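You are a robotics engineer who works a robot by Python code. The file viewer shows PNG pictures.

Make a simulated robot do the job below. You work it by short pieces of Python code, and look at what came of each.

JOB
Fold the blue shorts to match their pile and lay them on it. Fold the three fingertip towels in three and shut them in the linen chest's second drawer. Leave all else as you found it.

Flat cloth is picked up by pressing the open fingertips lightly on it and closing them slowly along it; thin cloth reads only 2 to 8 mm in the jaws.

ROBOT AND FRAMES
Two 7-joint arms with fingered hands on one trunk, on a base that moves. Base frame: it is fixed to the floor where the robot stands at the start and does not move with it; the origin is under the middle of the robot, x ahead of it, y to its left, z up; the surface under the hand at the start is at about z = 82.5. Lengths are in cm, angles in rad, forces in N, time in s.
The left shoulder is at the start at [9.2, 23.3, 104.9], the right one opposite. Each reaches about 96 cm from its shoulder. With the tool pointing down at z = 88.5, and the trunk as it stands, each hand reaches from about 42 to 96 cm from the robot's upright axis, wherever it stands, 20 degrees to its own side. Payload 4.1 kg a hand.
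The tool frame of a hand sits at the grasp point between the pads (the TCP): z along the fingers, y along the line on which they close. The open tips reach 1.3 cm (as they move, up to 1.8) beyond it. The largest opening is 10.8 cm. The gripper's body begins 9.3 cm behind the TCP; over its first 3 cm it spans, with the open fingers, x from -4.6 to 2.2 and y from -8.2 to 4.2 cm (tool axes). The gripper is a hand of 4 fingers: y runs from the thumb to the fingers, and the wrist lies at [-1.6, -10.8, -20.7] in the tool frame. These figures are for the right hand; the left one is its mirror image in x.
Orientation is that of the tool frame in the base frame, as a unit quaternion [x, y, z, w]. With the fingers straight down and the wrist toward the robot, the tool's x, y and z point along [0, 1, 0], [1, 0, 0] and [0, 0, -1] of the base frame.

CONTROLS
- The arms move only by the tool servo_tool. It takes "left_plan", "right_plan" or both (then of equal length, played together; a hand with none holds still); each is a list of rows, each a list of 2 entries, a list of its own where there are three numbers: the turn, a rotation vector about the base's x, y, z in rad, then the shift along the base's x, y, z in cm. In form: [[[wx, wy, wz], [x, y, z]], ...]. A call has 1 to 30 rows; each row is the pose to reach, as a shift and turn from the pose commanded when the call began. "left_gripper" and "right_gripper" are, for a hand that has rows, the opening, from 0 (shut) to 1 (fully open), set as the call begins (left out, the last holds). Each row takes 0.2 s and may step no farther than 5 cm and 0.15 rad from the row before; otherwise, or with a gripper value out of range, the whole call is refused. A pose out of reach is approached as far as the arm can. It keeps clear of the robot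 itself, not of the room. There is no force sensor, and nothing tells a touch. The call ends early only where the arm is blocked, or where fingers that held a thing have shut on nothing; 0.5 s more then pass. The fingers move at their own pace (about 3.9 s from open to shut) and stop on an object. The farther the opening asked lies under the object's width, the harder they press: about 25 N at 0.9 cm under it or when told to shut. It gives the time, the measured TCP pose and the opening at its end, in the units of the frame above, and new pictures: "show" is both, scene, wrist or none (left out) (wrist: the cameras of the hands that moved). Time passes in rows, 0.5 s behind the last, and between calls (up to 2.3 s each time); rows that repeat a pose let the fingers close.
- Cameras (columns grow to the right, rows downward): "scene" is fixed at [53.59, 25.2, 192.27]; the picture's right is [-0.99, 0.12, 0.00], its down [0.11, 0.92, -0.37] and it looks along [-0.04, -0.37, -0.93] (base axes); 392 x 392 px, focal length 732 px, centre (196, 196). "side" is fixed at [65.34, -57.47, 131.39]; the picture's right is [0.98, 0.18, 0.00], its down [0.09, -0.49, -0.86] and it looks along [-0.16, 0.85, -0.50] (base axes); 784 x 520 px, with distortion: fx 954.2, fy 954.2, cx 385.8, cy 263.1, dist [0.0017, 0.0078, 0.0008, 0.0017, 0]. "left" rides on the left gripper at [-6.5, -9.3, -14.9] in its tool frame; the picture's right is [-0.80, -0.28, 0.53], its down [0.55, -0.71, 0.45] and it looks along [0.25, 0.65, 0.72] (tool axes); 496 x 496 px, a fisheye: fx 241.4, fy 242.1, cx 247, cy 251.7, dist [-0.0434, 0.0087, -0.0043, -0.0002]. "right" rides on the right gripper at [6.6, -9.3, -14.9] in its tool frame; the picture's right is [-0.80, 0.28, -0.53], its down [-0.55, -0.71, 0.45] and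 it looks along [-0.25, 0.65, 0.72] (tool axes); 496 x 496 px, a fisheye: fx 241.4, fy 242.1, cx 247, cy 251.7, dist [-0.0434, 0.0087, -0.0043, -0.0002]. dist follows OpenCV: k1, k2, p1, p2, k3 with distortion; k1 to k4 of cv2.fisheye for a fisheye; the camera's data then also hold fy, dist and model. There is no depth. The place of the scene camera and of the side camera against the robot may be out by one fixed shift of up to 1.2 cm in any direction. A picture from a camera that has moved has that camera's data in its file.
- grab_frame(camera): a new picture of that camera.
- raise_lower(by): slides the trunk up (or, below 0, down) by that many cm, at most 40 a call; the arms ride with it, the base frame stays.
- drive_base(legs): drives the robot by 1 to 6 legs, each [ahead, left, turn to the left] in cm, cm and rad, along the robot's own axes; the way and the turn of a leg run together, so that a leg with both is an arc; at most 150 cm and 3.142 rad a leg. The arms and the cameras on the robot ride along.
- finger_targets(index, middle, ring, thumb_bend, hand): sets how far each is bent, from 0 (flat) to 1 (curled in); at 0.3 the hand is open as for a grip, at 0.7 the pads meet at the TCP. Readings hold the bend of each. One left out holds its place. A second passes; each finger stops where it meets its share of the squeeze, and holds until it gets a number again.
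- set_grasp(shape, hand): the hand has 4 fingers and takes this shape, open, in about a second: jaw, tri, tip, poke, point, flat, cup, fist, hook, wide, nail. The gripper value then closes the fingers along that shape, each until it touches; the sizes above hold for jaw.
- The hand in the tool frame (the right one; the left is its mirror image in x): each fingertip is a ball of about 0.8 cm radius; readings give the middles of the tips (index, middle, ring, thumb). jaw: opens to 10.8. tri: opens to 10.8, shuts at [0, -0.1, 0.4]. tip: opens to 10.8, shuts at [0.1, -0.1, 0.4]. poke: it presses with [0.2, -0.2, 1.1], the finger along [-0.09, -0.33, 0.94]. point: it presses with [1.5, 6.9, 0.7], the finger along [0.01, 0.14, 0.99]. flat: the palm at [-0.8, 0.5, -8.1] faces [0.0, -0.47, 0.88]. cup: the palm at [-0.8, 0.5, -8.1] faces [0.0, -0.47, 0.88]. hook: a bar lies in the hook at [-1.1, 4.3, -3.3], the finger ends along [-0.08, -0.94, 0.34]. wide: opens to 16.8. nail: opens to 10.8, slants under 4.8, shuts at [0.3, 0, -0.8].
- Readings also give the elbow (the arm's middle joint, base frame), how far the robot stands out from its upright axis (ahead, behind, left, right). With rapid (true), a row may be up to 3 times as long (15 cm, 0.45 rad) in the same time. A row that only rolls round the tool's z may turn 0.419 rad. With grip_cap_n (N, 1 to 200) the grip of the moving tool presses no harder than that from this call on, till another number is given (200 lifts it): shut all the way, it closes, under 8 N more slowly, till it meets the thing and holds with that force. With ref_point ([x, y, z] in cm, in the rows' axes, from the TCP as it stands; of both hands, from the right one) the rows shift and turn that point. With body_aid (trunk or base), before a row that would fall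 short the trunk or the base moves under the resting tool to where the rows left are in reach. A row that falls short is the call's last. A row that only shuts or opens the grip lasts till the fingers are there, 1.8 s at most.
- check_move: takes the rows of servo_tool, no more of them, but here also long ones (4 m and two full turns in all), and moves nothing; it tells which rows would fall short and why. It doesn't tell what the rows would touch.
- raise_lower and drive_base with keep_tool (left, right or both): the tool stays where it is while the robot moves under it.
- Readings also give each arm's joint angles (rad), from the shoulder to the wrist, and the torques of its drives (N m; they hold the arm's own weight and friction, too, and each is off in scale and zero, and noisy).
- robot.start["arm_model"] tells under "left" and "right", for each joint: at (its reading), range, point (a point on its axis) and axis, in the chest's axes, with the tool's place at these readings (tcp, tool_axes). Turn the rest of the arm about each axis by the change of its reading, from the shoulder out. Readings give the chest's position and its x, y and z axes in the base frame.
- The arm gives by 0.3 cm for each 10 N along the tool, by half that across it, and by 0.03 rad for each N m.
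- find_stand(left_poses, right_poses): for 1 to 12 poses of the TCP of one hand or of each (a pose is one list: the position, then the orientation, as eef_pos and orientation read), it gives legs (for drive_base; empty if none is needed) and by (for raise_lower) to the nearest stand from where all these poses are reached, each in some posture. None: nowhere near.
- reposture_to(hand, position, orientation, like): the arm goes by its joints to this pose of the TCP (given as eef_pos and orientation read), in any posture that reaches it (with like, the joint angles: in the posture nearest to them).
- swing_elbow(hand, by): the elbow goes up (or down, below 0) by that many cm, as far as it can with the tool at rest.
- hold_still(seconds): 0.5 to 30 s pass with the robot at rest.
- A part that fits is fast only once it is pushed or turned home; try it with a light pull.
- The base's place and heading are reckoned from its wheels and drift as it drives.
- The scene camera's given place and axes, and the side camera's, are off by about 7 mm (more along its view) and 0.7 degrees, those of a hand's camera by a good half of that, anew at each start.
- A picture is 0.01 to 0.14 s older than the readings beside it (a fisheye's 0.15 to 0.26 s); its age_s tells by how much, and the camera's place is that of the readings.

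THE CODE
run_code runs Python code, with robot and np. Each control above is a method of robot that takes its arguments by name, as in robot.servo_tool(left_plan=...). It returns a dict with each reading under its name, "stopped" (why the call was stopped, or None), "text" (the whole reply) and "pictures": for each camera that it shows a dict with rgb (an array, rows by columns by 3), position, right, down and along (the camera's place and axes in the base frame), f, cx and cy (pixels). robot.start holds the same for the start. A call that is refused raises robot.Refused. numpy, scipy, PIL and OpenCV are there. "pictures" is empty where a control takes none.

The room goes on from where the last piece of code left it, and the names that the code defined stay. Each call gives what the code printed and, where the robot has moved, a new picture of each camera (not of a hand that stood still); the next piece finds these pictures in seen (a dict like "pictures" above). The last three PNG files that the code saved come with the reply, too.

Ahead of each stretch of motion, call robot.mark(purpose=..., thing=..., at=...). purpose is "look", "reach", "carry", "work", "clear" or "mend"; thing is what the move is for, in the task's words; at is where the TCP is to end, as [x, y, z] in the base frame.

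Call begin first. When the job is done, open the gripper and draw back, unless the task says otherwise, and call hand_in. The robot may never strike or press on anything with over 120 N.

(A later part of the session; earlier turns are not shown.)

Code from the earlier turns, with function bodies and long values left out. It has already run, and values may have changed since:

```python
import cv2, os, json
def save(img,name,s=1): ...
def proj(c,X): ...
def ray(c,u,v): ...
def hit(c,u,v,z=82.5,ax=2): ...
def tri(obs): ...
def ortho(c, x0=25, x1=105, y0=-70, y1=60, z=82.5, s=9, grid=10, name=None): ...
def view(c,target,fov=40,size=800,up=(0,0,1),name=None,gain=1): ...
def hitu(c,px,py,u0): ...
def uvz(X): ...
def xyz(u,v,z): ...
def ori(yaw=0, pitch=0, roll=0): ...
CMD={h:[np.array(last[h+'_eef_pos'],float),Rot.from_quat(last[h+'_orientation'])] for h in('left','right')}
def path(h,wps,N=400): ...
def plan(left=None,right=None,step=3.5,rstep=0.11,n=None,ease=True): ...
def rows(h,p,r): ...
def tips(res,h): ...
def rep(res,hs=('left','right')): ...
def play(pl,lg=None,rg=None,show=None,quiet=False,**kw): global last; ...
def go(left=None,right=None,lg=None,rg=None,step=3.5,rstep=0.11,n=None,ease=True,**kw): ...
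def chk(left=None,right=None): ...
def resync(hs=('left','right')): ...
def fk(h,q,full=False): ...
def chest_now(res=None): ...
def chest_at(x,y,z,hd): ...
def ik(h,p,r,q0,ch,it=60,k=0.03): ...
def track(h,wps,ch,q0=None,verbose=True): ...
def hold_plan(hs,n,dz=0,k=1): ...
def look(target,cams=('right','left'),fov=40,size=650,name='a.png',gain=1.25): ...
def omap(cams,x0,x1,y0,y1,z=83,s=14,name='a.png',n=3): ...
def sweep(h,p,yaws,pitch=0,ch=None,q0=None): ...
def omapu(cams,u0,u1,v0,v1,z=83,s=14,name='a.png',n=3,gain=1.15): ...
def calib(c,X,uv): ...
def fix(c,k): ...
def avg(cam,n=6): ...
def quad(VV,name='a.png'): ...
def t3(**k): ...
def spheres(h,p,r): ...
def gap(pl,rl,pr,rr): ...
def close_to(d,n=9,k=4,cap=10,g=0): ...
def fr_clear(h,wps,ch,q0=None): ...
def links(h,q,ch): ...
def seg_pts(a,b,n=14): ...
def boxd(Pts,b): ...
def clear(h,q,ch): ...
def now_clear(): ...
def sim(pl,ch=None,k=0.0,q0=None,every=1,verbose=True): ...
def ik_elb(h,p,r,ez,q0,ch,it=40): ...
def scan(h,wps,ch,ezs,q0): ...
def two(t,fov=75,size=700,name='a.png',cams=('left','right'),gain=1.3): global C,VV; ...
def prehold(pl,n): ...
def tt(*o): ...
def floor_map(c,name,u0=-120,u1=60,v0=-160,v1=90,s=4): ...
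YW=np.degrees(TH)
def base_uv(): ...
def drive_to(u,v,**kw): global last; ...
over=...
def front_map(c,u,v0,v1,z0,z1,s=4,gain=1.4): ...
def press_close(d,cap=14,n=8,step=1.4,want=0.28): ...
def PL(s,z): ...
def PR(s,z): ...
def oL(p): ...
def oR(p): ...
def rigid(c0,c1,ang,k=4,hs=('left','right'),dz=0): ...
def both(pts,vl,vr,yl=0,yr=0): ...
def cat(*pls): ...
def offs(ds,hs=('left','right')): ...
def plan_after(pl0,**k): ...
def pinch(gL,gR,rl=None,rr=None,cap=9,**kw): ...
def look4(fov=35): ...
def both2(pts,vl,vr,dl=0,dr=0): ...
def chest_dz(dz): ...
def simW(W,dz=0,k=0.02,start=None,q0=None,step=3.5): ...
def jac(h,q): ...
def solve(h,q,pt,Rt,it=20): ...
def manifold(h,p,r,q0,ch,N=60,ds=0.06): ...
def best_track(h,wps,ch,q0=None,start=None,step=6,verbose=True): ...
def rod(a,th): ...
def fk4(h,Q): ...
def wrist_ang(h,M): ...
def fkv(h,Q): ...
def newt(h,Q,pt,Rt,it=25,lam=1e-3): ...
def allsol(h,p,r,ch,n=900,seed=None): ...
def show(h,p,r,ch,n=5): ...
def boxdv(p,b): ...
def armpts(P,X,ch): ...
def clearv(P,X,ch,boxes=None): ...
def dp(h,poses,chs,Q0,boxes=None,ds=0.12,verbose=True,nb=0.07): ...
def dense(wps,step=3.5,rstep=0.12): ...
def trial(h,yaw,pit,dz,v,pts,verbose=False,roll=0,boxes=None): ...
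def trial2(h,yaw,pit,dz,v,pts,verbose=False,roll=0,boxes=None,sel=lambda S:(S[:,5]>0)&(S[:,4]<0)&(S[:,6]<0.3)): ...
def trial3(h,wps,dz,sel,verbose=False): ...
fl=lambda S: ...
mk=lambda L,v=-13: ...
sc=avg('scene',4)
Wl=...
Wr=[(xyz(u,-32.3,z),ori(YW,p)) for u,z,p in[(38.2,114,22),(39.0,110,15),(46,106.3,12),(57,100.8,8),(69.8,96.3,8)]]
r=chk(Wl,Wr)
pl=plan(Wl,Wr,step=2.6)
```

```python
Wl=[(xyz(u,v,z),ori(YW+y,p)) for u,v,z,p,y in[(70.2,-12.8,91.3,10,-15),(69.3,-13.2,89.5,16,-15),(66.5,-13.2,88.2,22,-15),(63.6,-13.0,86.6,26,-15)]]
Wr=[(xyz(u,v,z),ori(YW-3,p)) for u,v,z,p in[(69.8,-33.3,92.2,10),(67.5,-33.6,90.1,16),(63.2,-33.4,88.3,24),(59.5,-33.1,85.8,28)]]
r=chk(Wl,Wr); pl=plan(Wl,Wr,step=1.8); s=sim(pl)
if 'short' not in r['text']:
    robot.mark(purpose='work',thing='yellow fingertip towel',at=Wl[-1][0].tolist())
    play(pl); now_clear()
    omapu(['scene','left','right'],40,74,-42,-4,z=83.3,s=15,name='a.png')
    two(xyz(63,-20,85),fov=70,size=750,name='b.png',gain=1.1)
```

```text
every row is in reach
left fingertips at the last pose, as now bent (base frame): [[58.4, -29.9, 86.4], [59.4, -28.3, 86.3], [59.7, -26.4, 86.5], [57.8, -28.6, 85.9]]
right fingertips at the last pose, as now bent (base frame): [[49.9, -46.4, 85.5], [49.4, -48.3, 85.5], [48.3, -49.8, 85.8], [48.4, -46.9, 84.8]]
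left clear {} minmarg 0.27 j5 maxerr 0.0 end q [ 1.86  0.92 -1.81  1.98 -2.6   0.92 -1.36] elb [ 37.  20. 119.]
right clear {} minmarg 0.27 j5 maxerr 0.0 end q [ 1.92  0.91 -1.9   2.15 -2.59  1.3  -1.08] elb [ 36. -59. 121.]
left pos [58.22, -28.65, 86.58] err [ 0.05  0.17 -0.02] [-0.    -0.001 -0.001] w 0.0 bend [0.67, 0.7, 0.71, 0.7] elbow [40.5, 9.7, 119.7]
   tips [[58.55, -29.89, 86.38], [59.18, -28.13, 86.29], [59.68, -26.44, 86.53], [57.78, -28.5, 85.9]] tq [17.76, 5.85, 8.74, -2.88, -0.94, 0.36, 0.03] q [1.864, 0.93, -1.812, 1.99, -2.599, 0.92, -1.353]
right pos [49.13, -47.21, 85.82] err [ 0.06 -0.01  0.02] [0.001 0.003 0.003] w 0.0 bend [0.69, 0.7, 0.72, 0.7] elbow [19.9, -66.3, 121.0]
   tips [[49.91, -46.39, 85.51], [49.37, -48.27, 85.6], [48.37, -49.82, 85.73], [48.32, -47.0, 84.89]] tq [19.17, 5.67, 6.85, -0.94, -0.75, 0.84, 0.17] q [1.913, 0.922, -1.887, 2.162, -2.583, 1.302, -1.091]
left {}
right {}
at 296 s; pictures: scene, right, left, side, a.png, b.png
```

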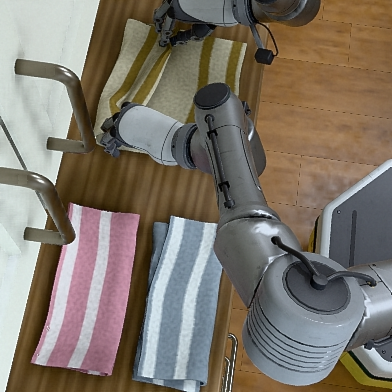

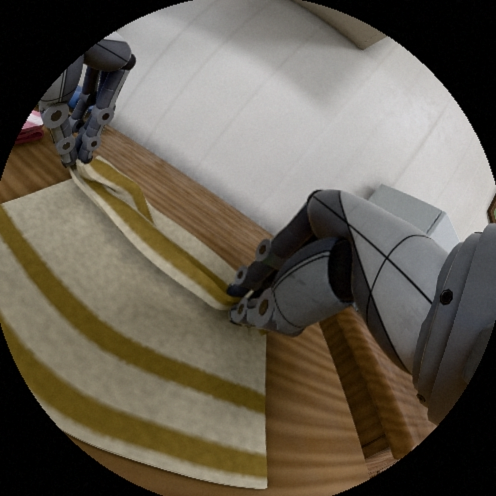

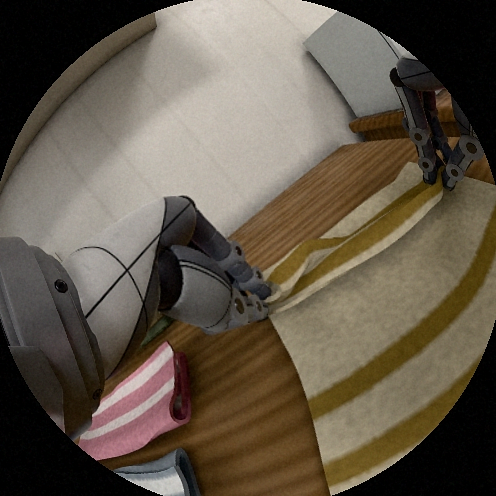

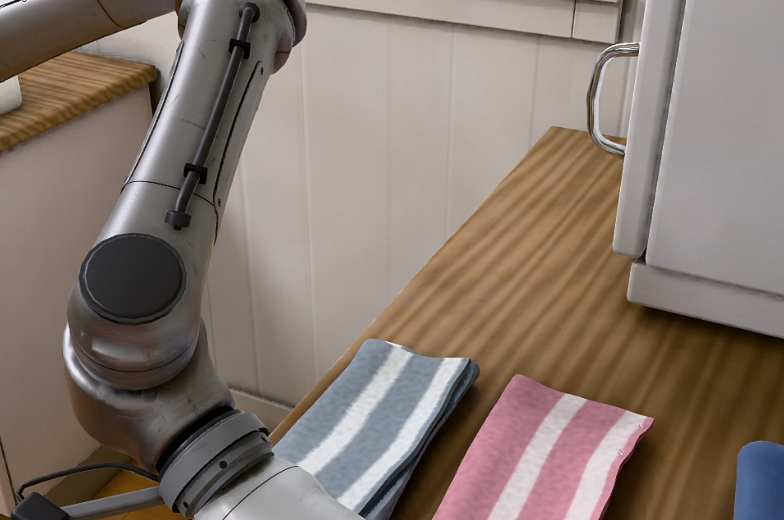

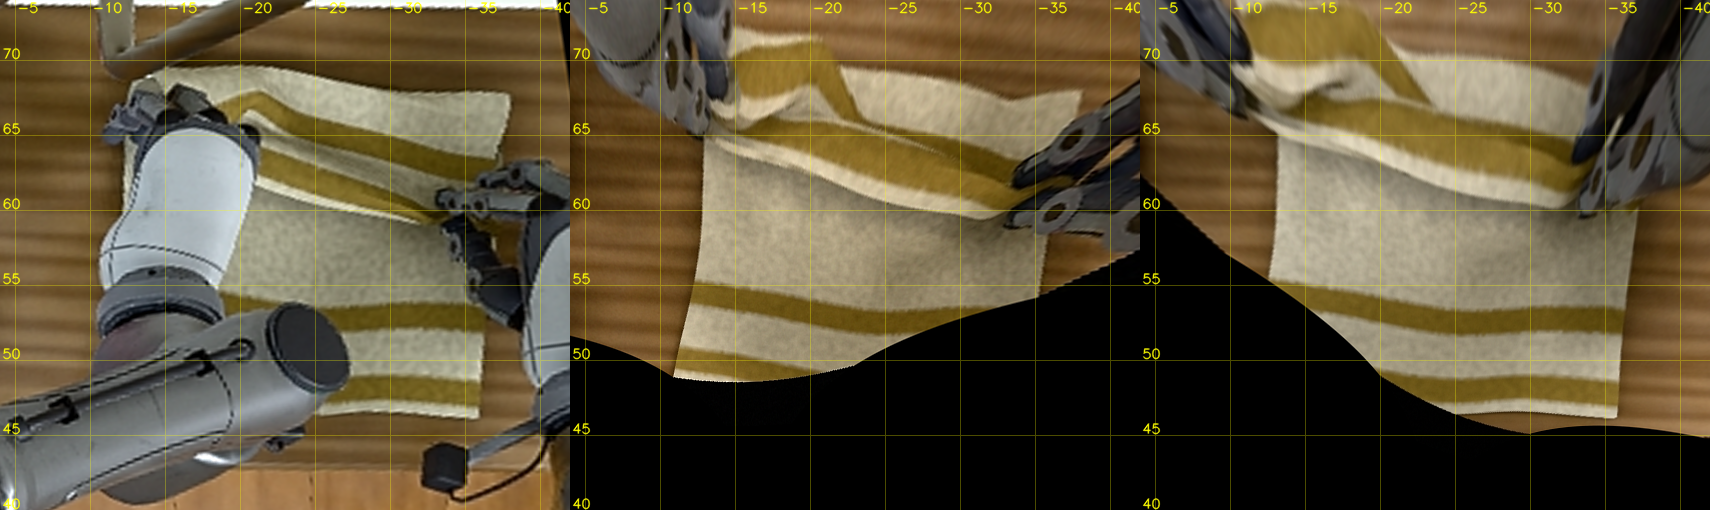

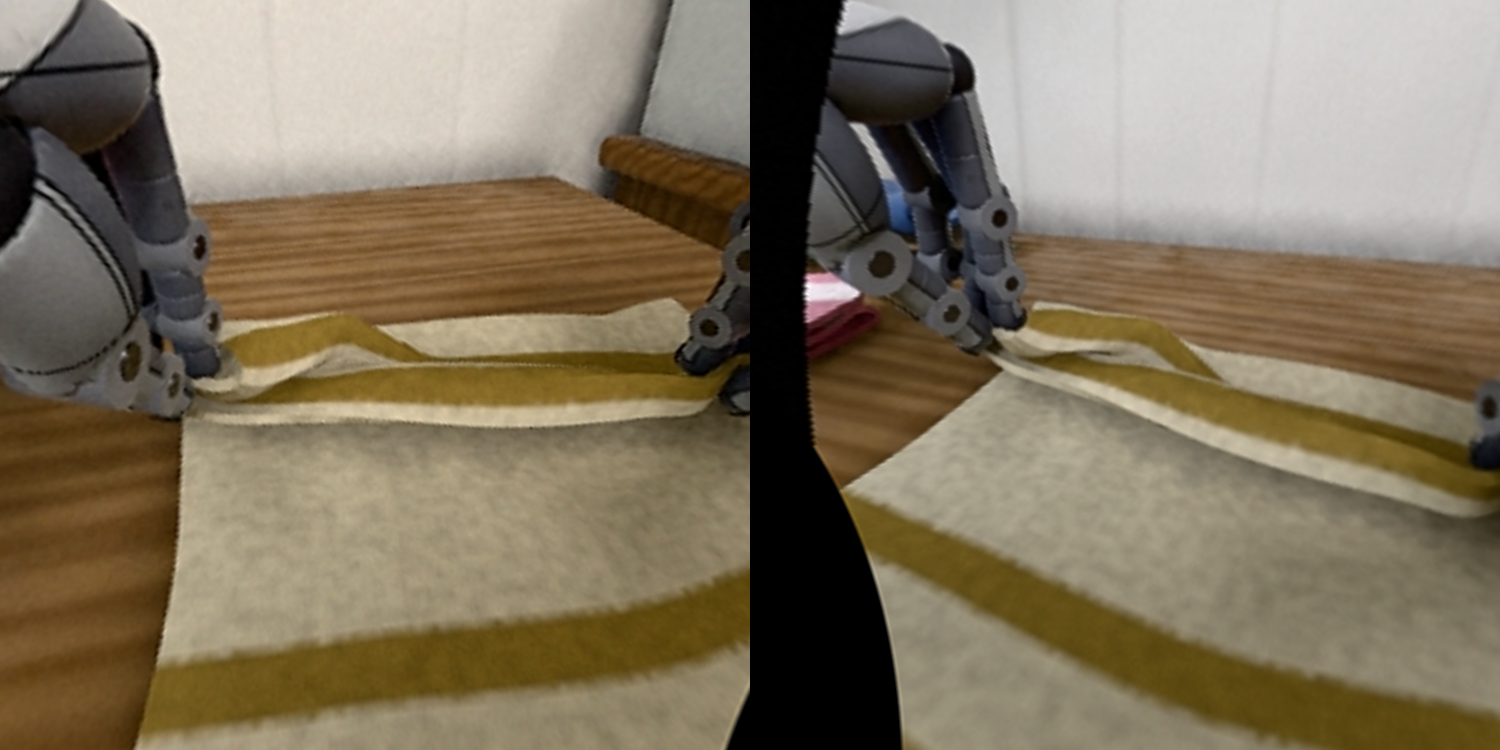

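```python
Wl=[(xyz(60.7,-12.4,86.2),ori(YW-15,28))]
robot.mark(purpose='work',thing='yellow fingertip towel',at=Wl[-1][0].tolist())
go(left=Wl,step=1.1)
omapu(['scene','left','right'],40,74,-42,-4,z=83.3,s=15,name='a.png')
two(xyz(63,-18,85),fov=60,size=750,name='b.png',gain=1.1)
```

```text
left pos [55.55, -27.37, 86.25] err [0.03 0.12 0.05] [ 0.002  0.002 -0.001] w 0.0 bend [0.67, 0.7, 0.71, 0.7] elbow [40.4, 11.0, 119.1]
   tips [[55.88, -28.61, 86.07], [56.52, -26.85, 85.98], [57.01, -25.17, 86.21], [55.13, -27.23, 85.56]] tq [17.27, 5.01, 8.07, -2.69, -0.97, 0.3, 0.03] q [1.84, 0.962, -1.787, 2.115, -2.676, 1.023, -1.297]
at 297 s; pictures: scene, left, side, a.png, b.png
```

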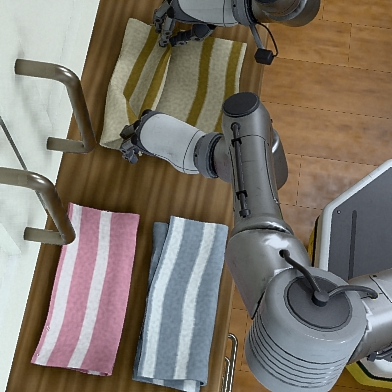

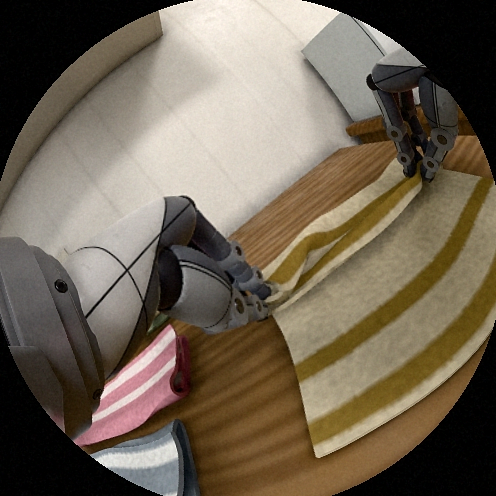

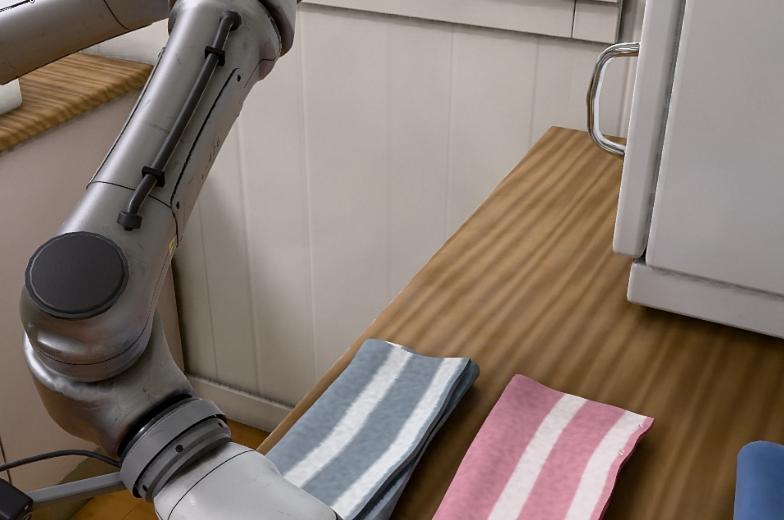

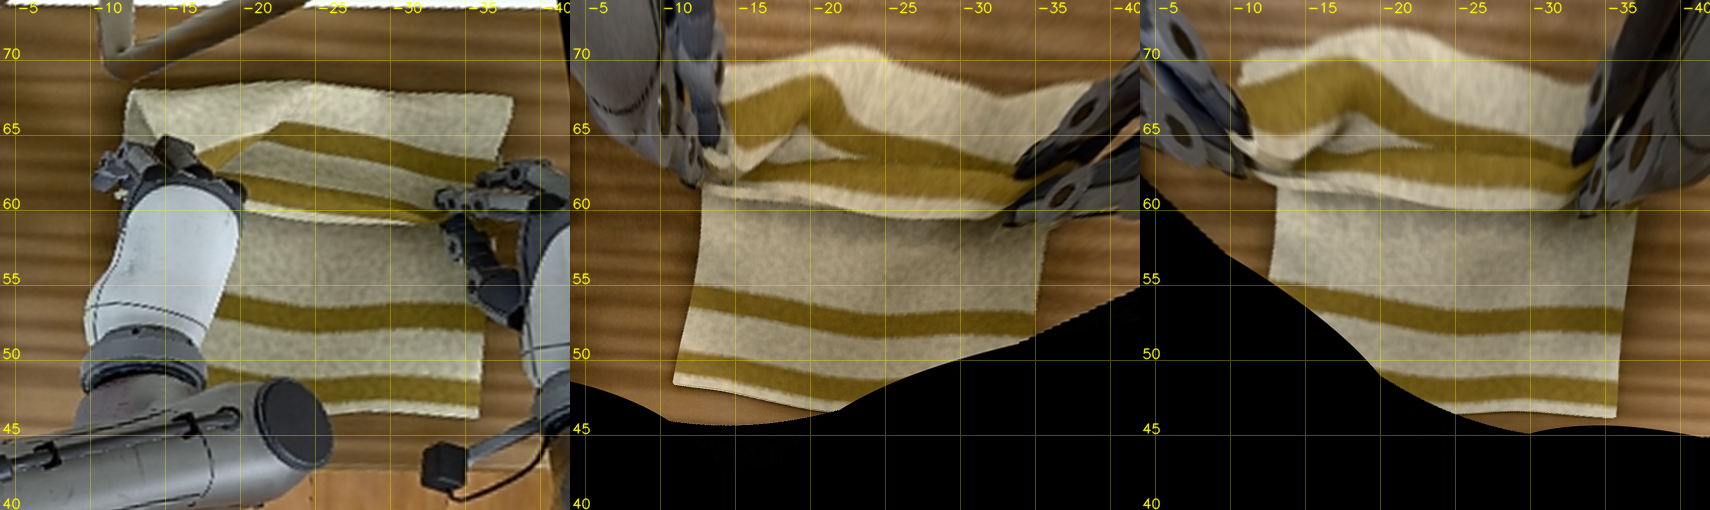

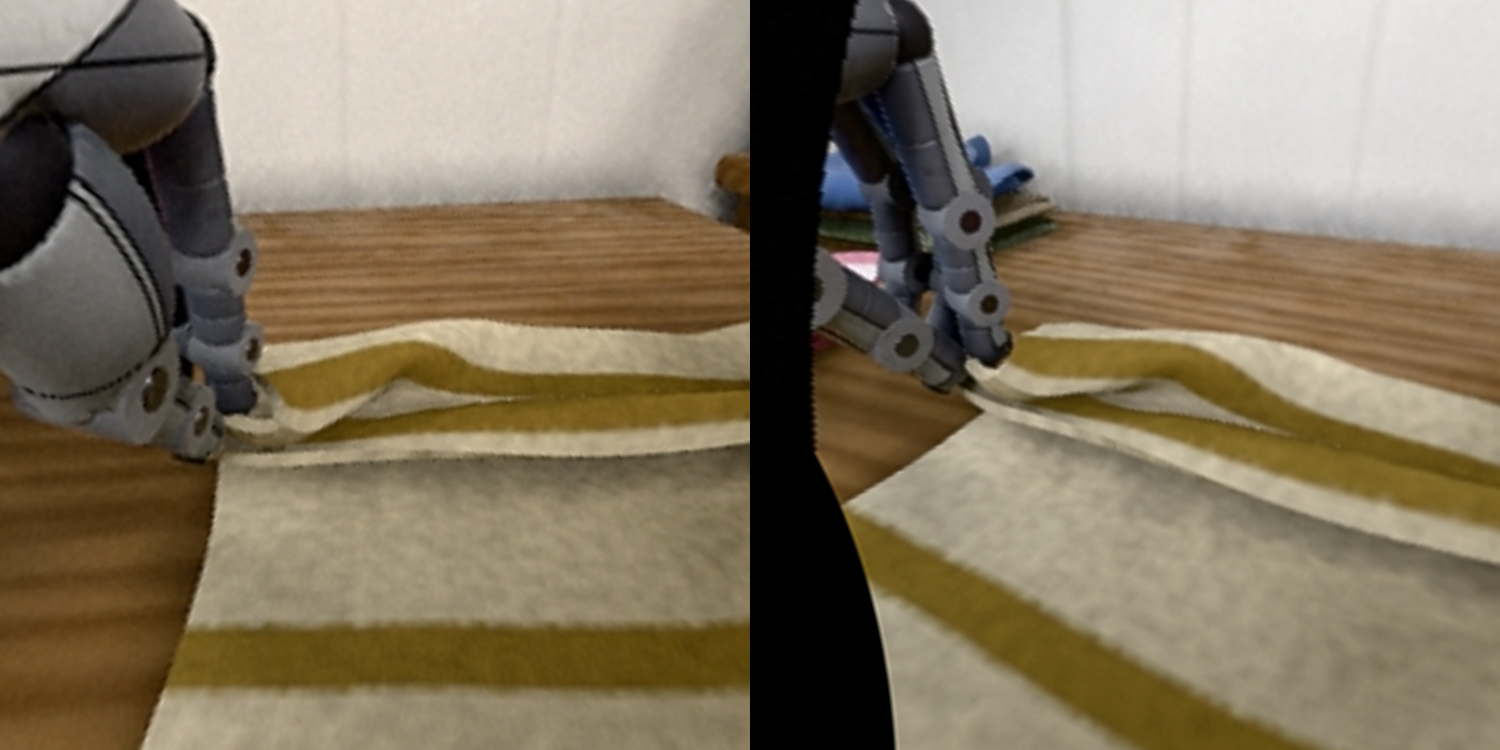

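```python
p0=offs([(0,0,0),(0,0,0.1),(-0.1,0,0.3),(-0.2,0,0.8),(-0.3,0,1.8)])
Wl=[(xyz(59,-12.8,91),ori(YW-12,22)),(xyz(54,-13.8,91.5),ori(YW-9,12)),(xyz(49.5,-14.4,88.5),ori(YW-8,5))]
Wr=[(xyz(57.5,-33.1,90.5),ori(YW-2,22)),(xyz(52.5,-33,91),ori(YW-2,12)),(xyz(47.9,-32.9,88.5),ori(YW-2,5))]
pl=plan_after(p0,left=Wl,right=Wr,step=2.6); s=sim(pl); r=chk(Wl,Wr)
robot.mark(purpose='reach',thing='yellow fingertip towel',at=Wl[-1][0].tolist())
play(pl,lg=0.35,rg=0.35)
over('a.png',z=82.7)
omapu(['scene','left','right'],40,74,-42,-4,z=83,s=15,name='b.png',gain=1.0)
two(xyz(60,-20,84),fov=70,size=750,name='c.png',gain=1.1)
```

```text
left clear {} minmarg 0.18 j5 maxerr 0.0 end q [ 2.06  0.91 -1.8   2.12 -1.99  1.06 -1.45] elb [ 35.  17. 126.]
right clear {} minmarg 0.27 j5 maxerr 0.0 end q [ 2.08  1.06 -1.87  2.24 -2.    1.13 -1.35] elb [ 31. -62. 126.]
every row is in reach
left fingertips at the last pose, as now bent (base frame): [[44.6, -27.6, 87.9], [45.0, -25.8, 88.0], [45.4, -24.0, 88.4], [43.6, -26.3, 88.0]]
right fingertips at the last pose, as now bent (base frame): [[38.6, -43.2, 88.0], [38.1, -45.1, 88.0], [37.2, -46.6, 88.5], [36.9, -43.7, 88.0]]
left pos [44.12, -26.46, 88.52] err [-0.06  0.11  0.02] [-0.001  0.002 -0.002] w 3.6 bend [0.56, 0.56, 0.56, 0.57] elbow [37.8, 8.0, 125.8]
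   tips [[46.2, -28.35, 88.38], [47.04, -26.73, 88.3], [47.67, -24.91, 88.66], [41.76, -25.17, 87.94]] tq [14.95, 4.48, 8.35, -3.28, -0.18, 0.07, 0.04] q [2.058, 0.915, -1.794, 2.133, -1.988, 1.065, -1.447]
right pos [37.98, -44.05, 88.55] err [ 0.07 -0.01  0.05] [ 0.002  0.001 -0.002] w 3.85 bend [0.56, 0.56, 0.57, 0.56] elbow [14.4, -67.79, 126.3]
   tips [[40.72, -44.07, 88.34], [40.32, -45.72, 88.35], [39.72, -47.53, 88.79], [35.31, -43.5, 88.03]] tq [16.41, 2.84, 6.55, -1.51, -0.3, 0.29, 0.24] q [2.084, 1.059, -1.861, 2.243, -1.998, 1.134, -1.351]
at 301 s; pictures: scene, right, left, side, a.png, b.png, c.png
```

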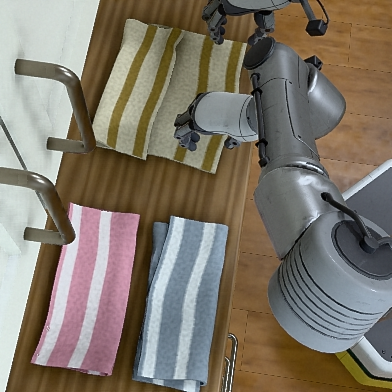

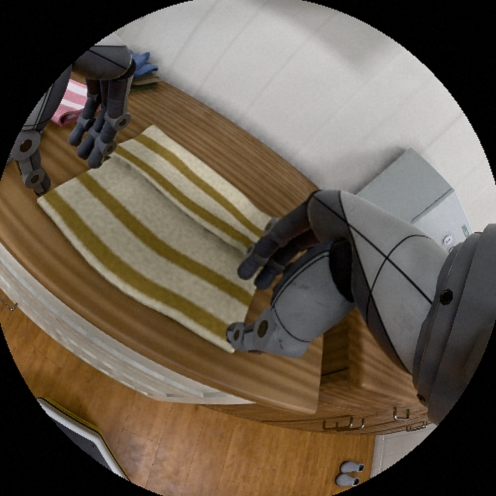

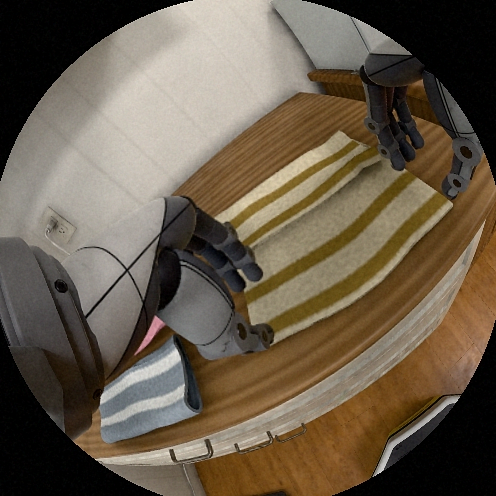

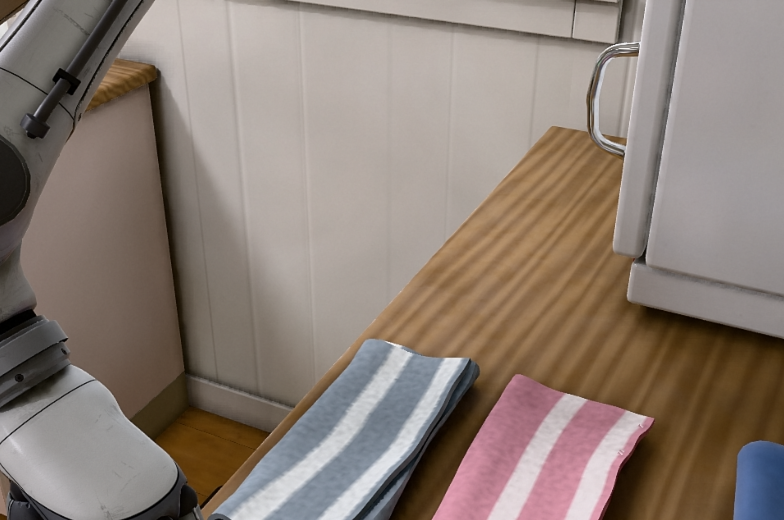

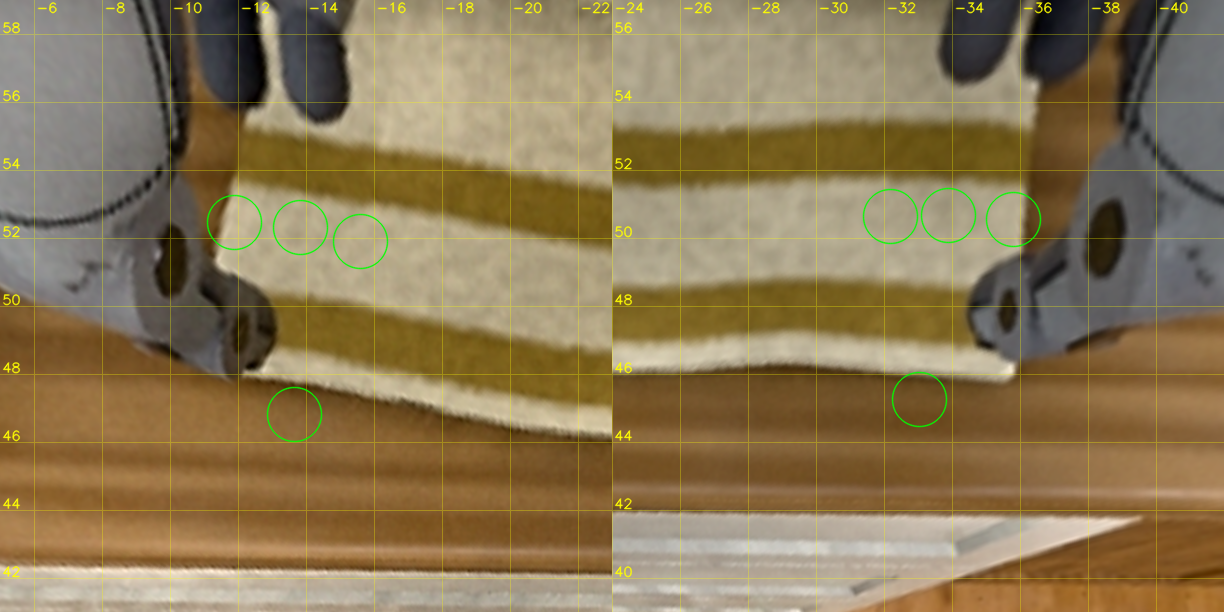

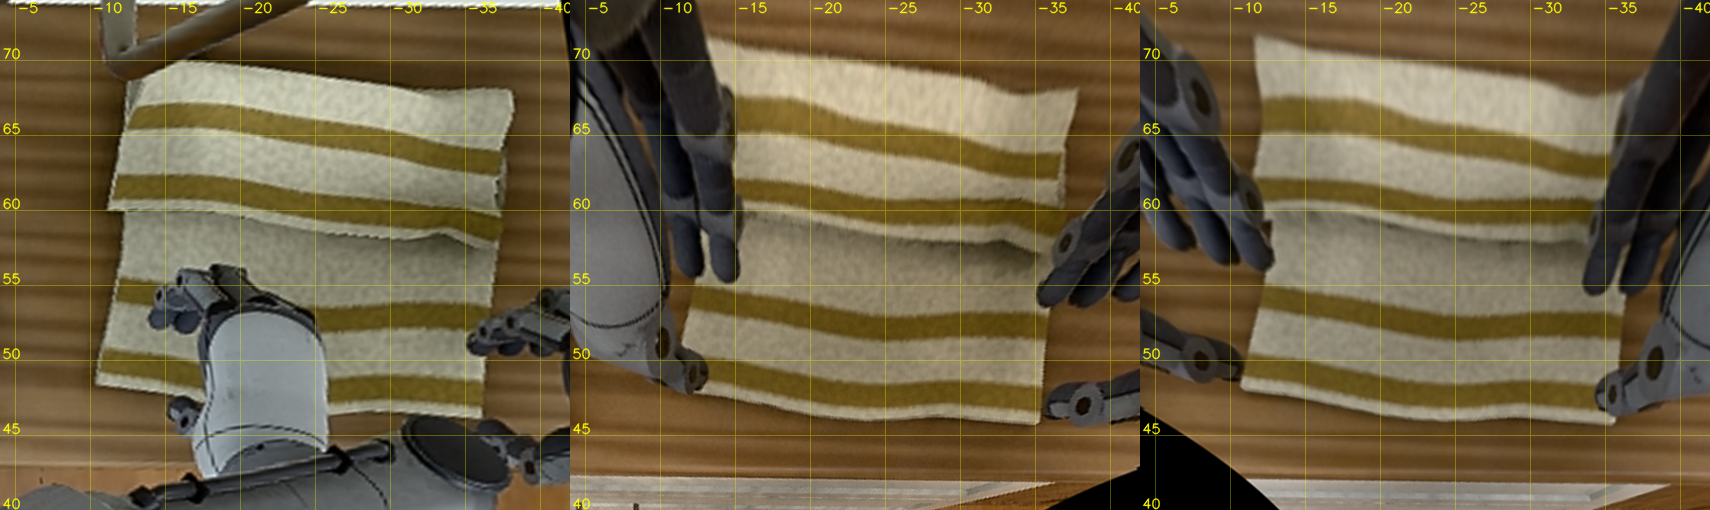

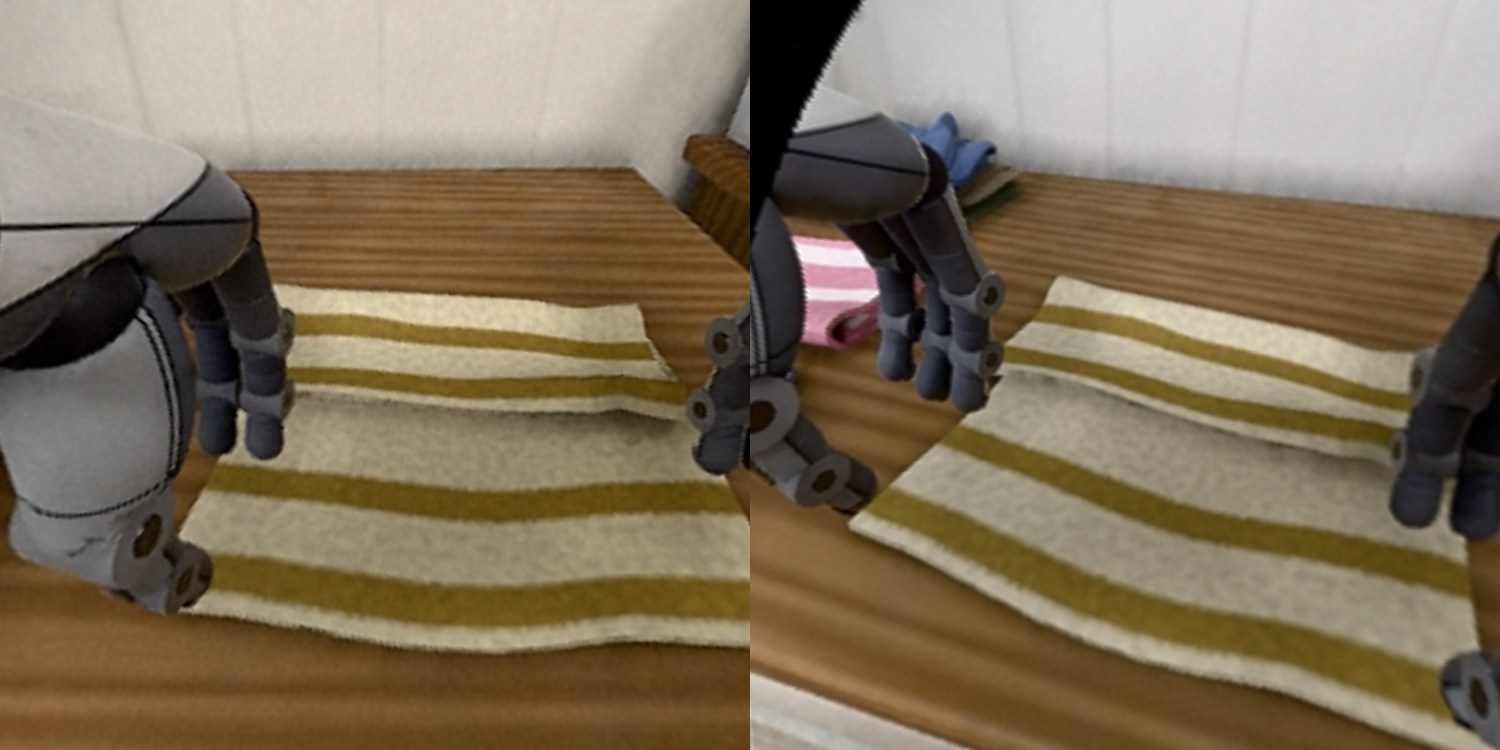

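```python
gL=xyz(49.35,-14.4,83.6); gR=xyz(47.6,-32.7,83.6)
robot.mark(purpose='reach',thing='yellow fingertip towel',at=gL.tolist())
pinch(gL,gR,ori(YW-8,5),ori(YW-3,5)); look4()
omapu(['scene'],40,74,-42,-4,z=83.3,s=20,name='b.png')
```

```text
{'left': np.float64(0.4000000000000057), 'right': np.float64(0.35999999999999943)}
left pos [43.97, -26.42, 84.03] err [-0.06  0.11  0.43] [-0.002  0.001 -0.003] w 0.0 bend [0.7, 0.71, 0.72, 0.7] elbow [39.5, 6.3, 123.2]
   tips [[43.87, -27.47, 83.64], [44.78, -25.63, 83.47], [44.96, -23.97, 84.0], [42.86, -25.96, 83.5]] tq [12.82, 3.64, 5.02, -1.89, 0.28, 0.11, -0.03] q [1.983, 0.857, -1.822, 2.149, -2.115, 1.073, -1.344]
right pos [37.68, -43.73, 84.01] err [0.01 0.04 0.41] [0.006 0.003 0.001] w 0.0 bend [0.7, 0.71, 0.72, 0.69] elbow [17.4, -66.9, 123.9]
   tips [[38.18, -42.99, 83.61], [37.61, -44.7, 83.46], [36.87, -46.29, 84.03], [36.39, -43.29, 83.47]] tq [13.11, 2.67, 3.45, -0.06, 0.08, 0.1, 0.09] q [2.0, 0.984, -1.885, 2.258, -2.119, 1.161, -1.22]
at 306 s; pictures: scene, right, left, side, a.png, b.png
```

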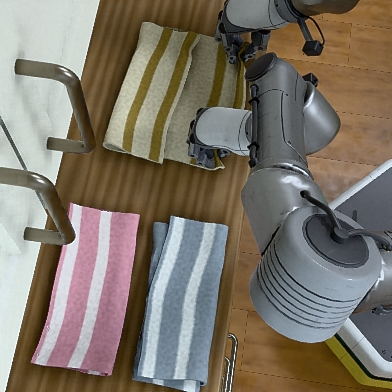

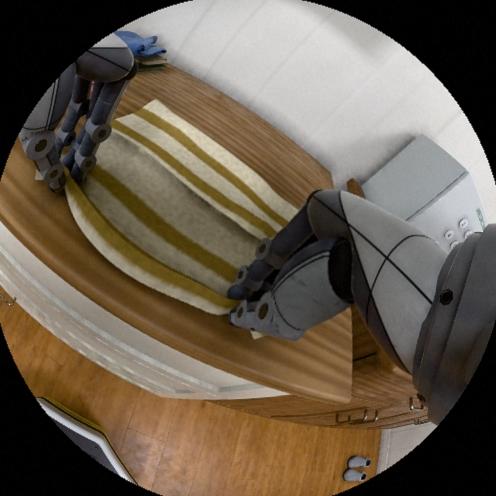

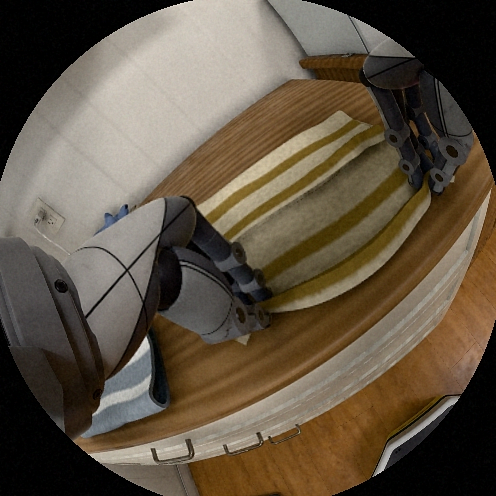

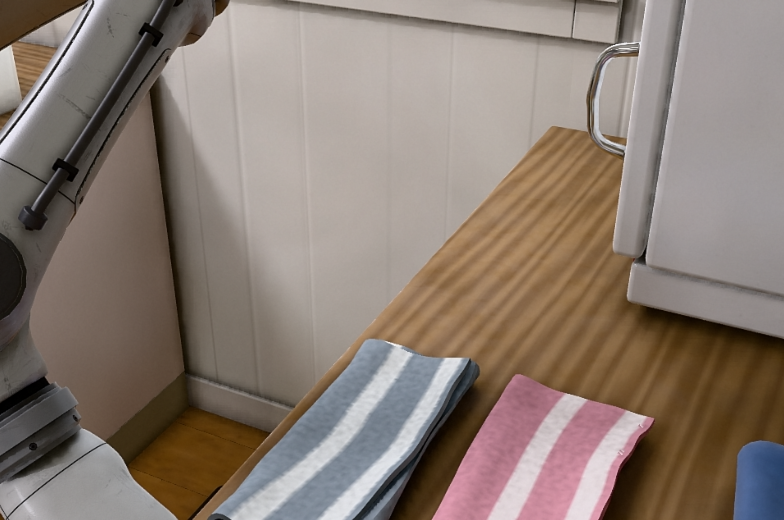

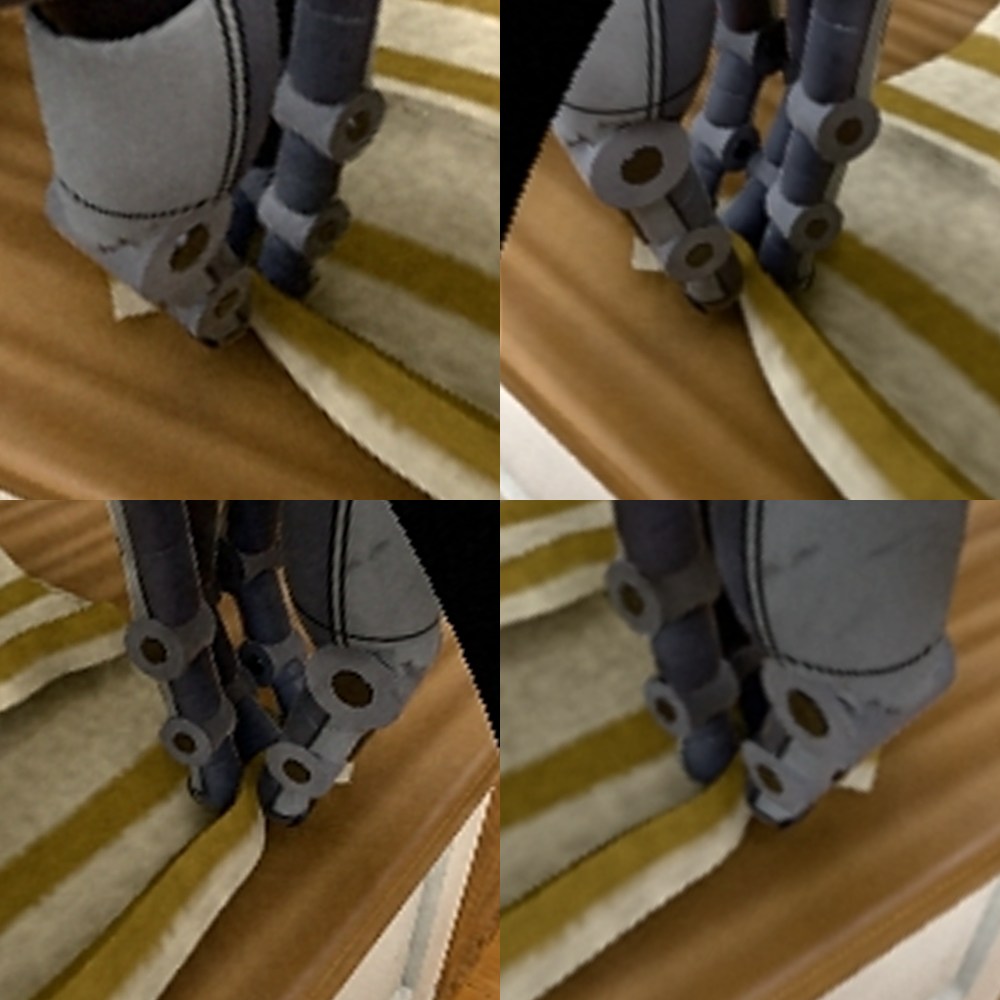

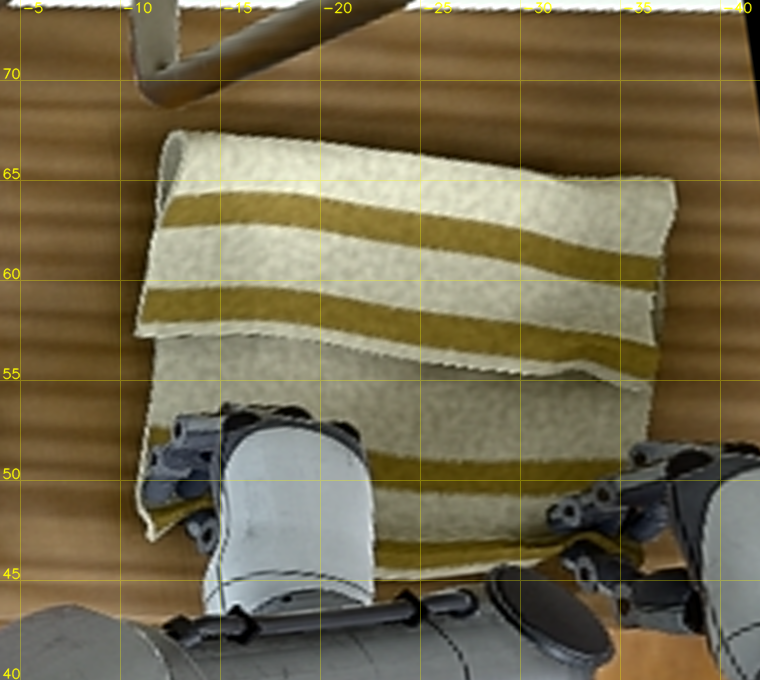

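```python
T=[(0.05,87.5,2),(0.21,90.3,-5),(0.47,91.5,-14),(0.75,90.2,-24),(1,86.6,-30)]
Wl=[(xyz(49.35+(64.6-49.35)*t,-14.4-1.2*t,z),ori(YW-7,p)) for t,z,p in T]
Wr=[(xyz(47.6+(62.6-47.6)*t,-32.7-1.35*t,z),ori(YW-4,p)) for t,z,p in T]
r=chk(Wl,Wr); pl=plan(Wl,Wr,step=1.8); s=sim(pl)
robot.mark(purpose='work',thing='yellow fingertip towel',at=Wl[-1][0].tolist())
play(pl); now_clear()
omapu(['scene','left','right'],40,74,-42,-4,z=83.5,s=15,name='a.png',gain=1.0)
```

```text
every row is in reach
left fingertips at the last pose, as now bent (base frame): [[58.2, -32.4, 86.1], [59.0, -30.6, 85.9], [59.5, -29.0, 86.6], [57.3, -31.0, 86.9]]
right fingertips at the last pose, as now bent (base frame): [[52.2, -48.0, 86.2], [51.5, -49.8, 86.1], [51.1, -51.5, 86.6], [50.6, -48.5, 86.9]]
left clear {} minmarg 0.39 j7 maxerr 0.0 end q [ 1.79  0.58 -1.77  0.97 -1.14  1.29 -2.61] elb [ 42.   8. 115.]
right clear {} minmarg 0.28 j4 maxerr 0.0 end q [ 1.8   0.82 -1.84  1.19 -1.16  1.23 -2.46] elb [ 39. -57. 117.]
left pos [58.41, -31.51, 86.59] err [-0.06  0.07 -0.01] [-0.002  0.005  0.003] w 0.0 bend [0.71, 0.71, 0.72, 0.7] elbow [42.8, -1.8, 114.9]
   tips [[57.99, -32.43, 86.08], [58.73, -30.56, 85.96], [59.34, -29.04, 86.58], [57.21, -31.05, 86.85]] tq [21.93, 10.2, 7.57, -3.26, 0.52, -0.03, -0.03] q [1.785, 0.607, -1.744, 1.007, -1.171, 1.297, -2.58]
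right pos [51.86, -48.96, 86.62] err [ 0.03 -0.05  0.02] [0.004 0.001 0.002] w 0.0 bend [0.71, 0.71, 0.72, 0.7] elbow [22.7, -65.3, 117.1]
   tips [[52.12, -48.14, 86.15], [51.44, -49.82, 86.04], [51.02, -51.52, 86.63], [50.53, -48.5, 86.87]] tq [25.15, 9.19, 6.6, -2.12, 0.41, 0.08, 0.1] q [1.803, 0.843, -1.826, 1.225, -1.176, 1.237, -2.438]
left {}
right {}
at 310 s; pictures: scene, right, left, side, a.png
```

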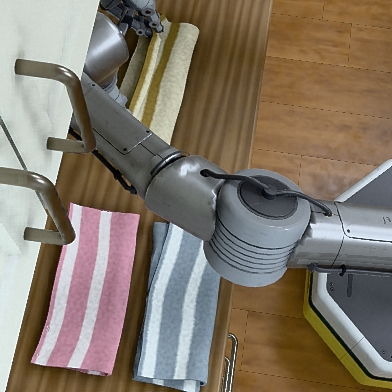

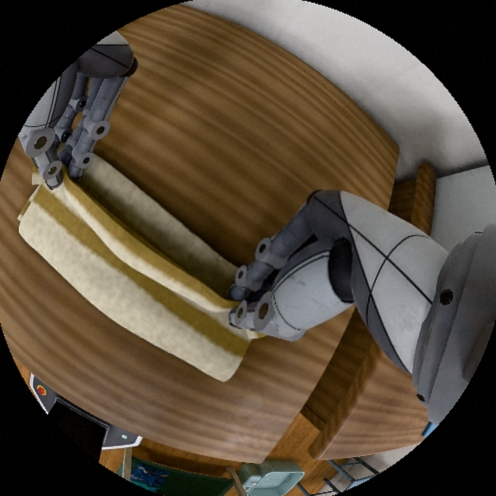

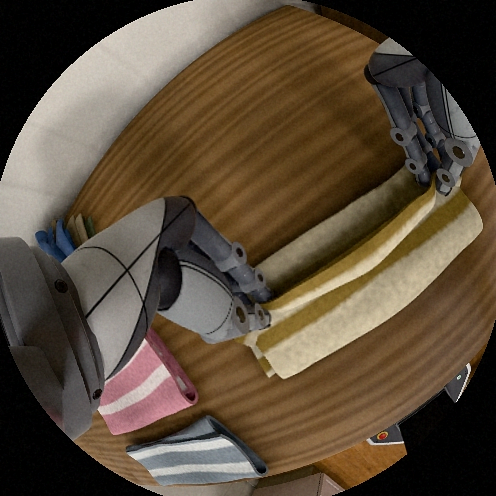

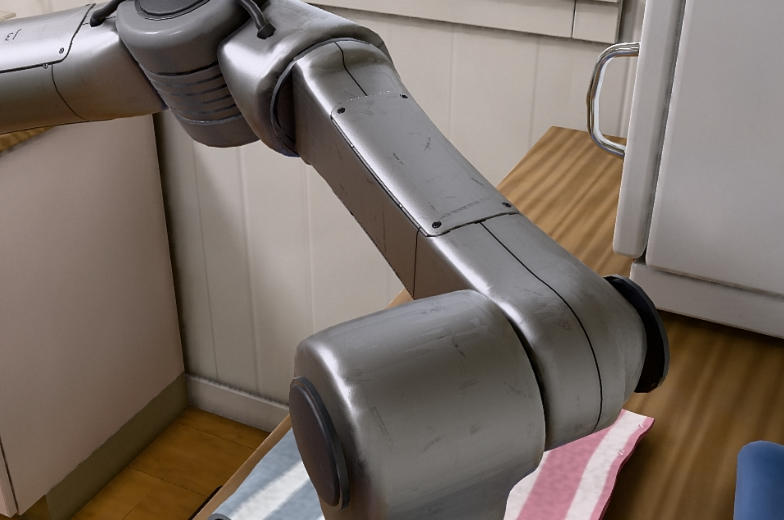

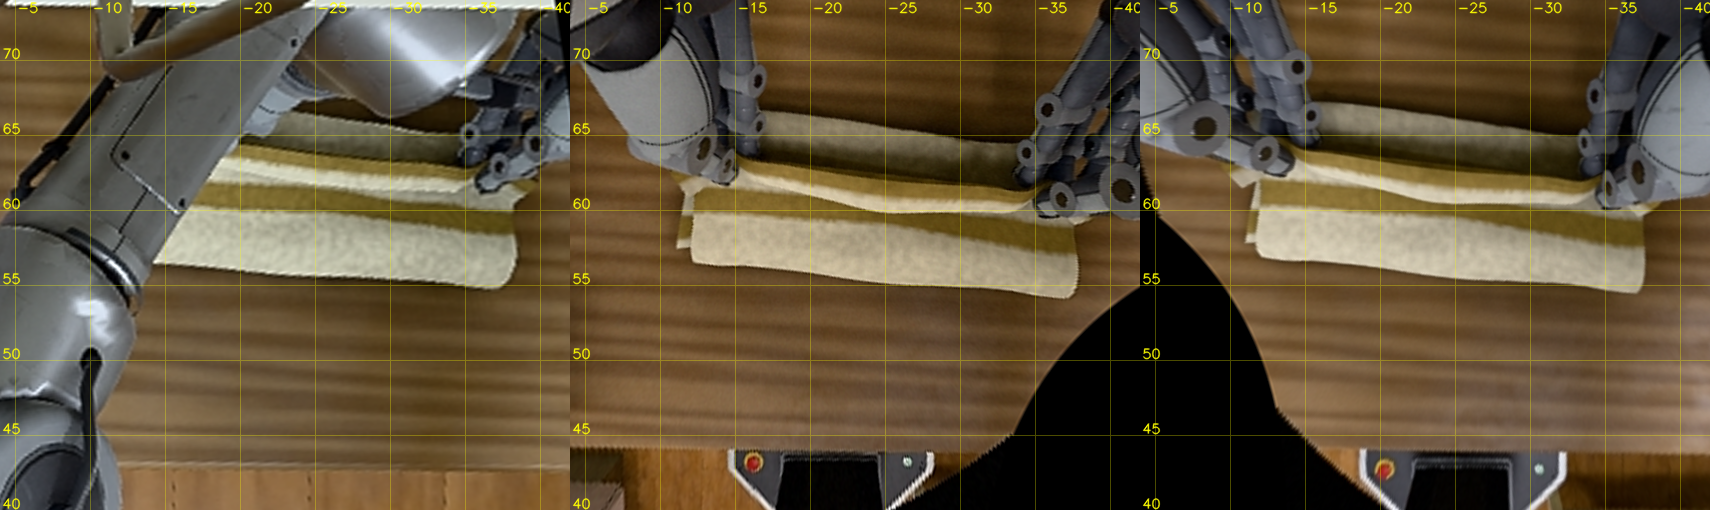

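```python
p0=offs([(0.15,0,0),(0.3,0,0.15),(0.6,0,0.45),(1.1,0,0.9),(1.7,0,1.7)])
Wl=[(xyz(66,-15,91),ori(YW-7,-22)),(xyz(54,-6,93),ori(YW-15,0))]
Wr=[(xyz(64,-34.5,91),ori(YW-2,-24)),(xyz(54,-38,93),ori(YW+12,0))]
pl=plan_after(p0,left=Wl,right=Wr,step=2.8); s=sim(pl); r=chk(Wl,Wr)
robot.mark(purpose='clear',thing='yellow fingertip towel',at=Wl[-1][0].tolist())
play(pl,lg=0.3,rg=0.45)
omapu(['scene','left','right'],40,74,-44,-4,z=83.5,s=14,name='a.png',gain=1.0)
two(xyz(61,-24,84),fov=60,size=700,name='b.png',gain=1.1)
```

```text
left clear {} minmarg 0.35 j7 maxerr 0.0 end q [ 2.    1.19 -1.79  1.95 -1.68  0.9  -2.13] elb [ 30.  27. 124.]
right clear {} minmarg 0.50 j7 maxerr 0.0 end q [ 2.01  1.28 -1.83  1.96 -1.67  0.89 -2.17] elb [ 27. -69. 123.]
every row is in reach
left fingertips at the last pose, as now bent (base frame): [[50.4, -20.5, 92.6], [51.5, -18.8, 92.5], [52.1, -17.1, 93.0], [49.6, -18.8, 92.6]]
right fingertips at the last pose, as now bent (base frame): [[42.8, -49.6, 92.6], [42.7, -51.5, 92.5], [42.5, -53.2, 93.0], [41.2, -50.4, 92.5]]
left pos [50.69, -19.44, 93.08] err [0.01 0.16 0.08] [-0.003 -0.006 -0.002] w 3.22 bend [0.58, 0.58, 0.58, 0.58] elbow [34.9, 18.4, 124.1]
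   tips [[52.28, -21.31, 92.68], [53.3, -19.79, 92.64], [54.19, -18.22, 93.09], [48.6, -18.01, 92.78]] tq [15.28, 1.64, 9.02, -3.35, 0.37, -0.23, 0.07] q [2.012, 1.197, -1.805, 1.958, -1.682, 0.89, -2.128]
right pos [42.55, -50.56, 92.99] err [ 0.05 -0.03 -0.01] [ 0.001 -0.004 -0.002] w 4.93 bend [0.52, 0.52, 0.52, 0.5] elbow [8.3, -73.6, 123.3]
   tips [[45.74, -49.92, 92.59], [45.72, -51.77, 92.56], [45.71, -53.47, 93.02], [39.22, -50.75, 92.78]] tq [17.17, 2.43, 7.72, -2.3, 0.28, -0.47, 0.14] q [1.995, 1.281, -1.815, 1.969, -1.682, 0.899, -2.162]
at 313 s; pictures: scene, right, left, side, a.png, b.png
```

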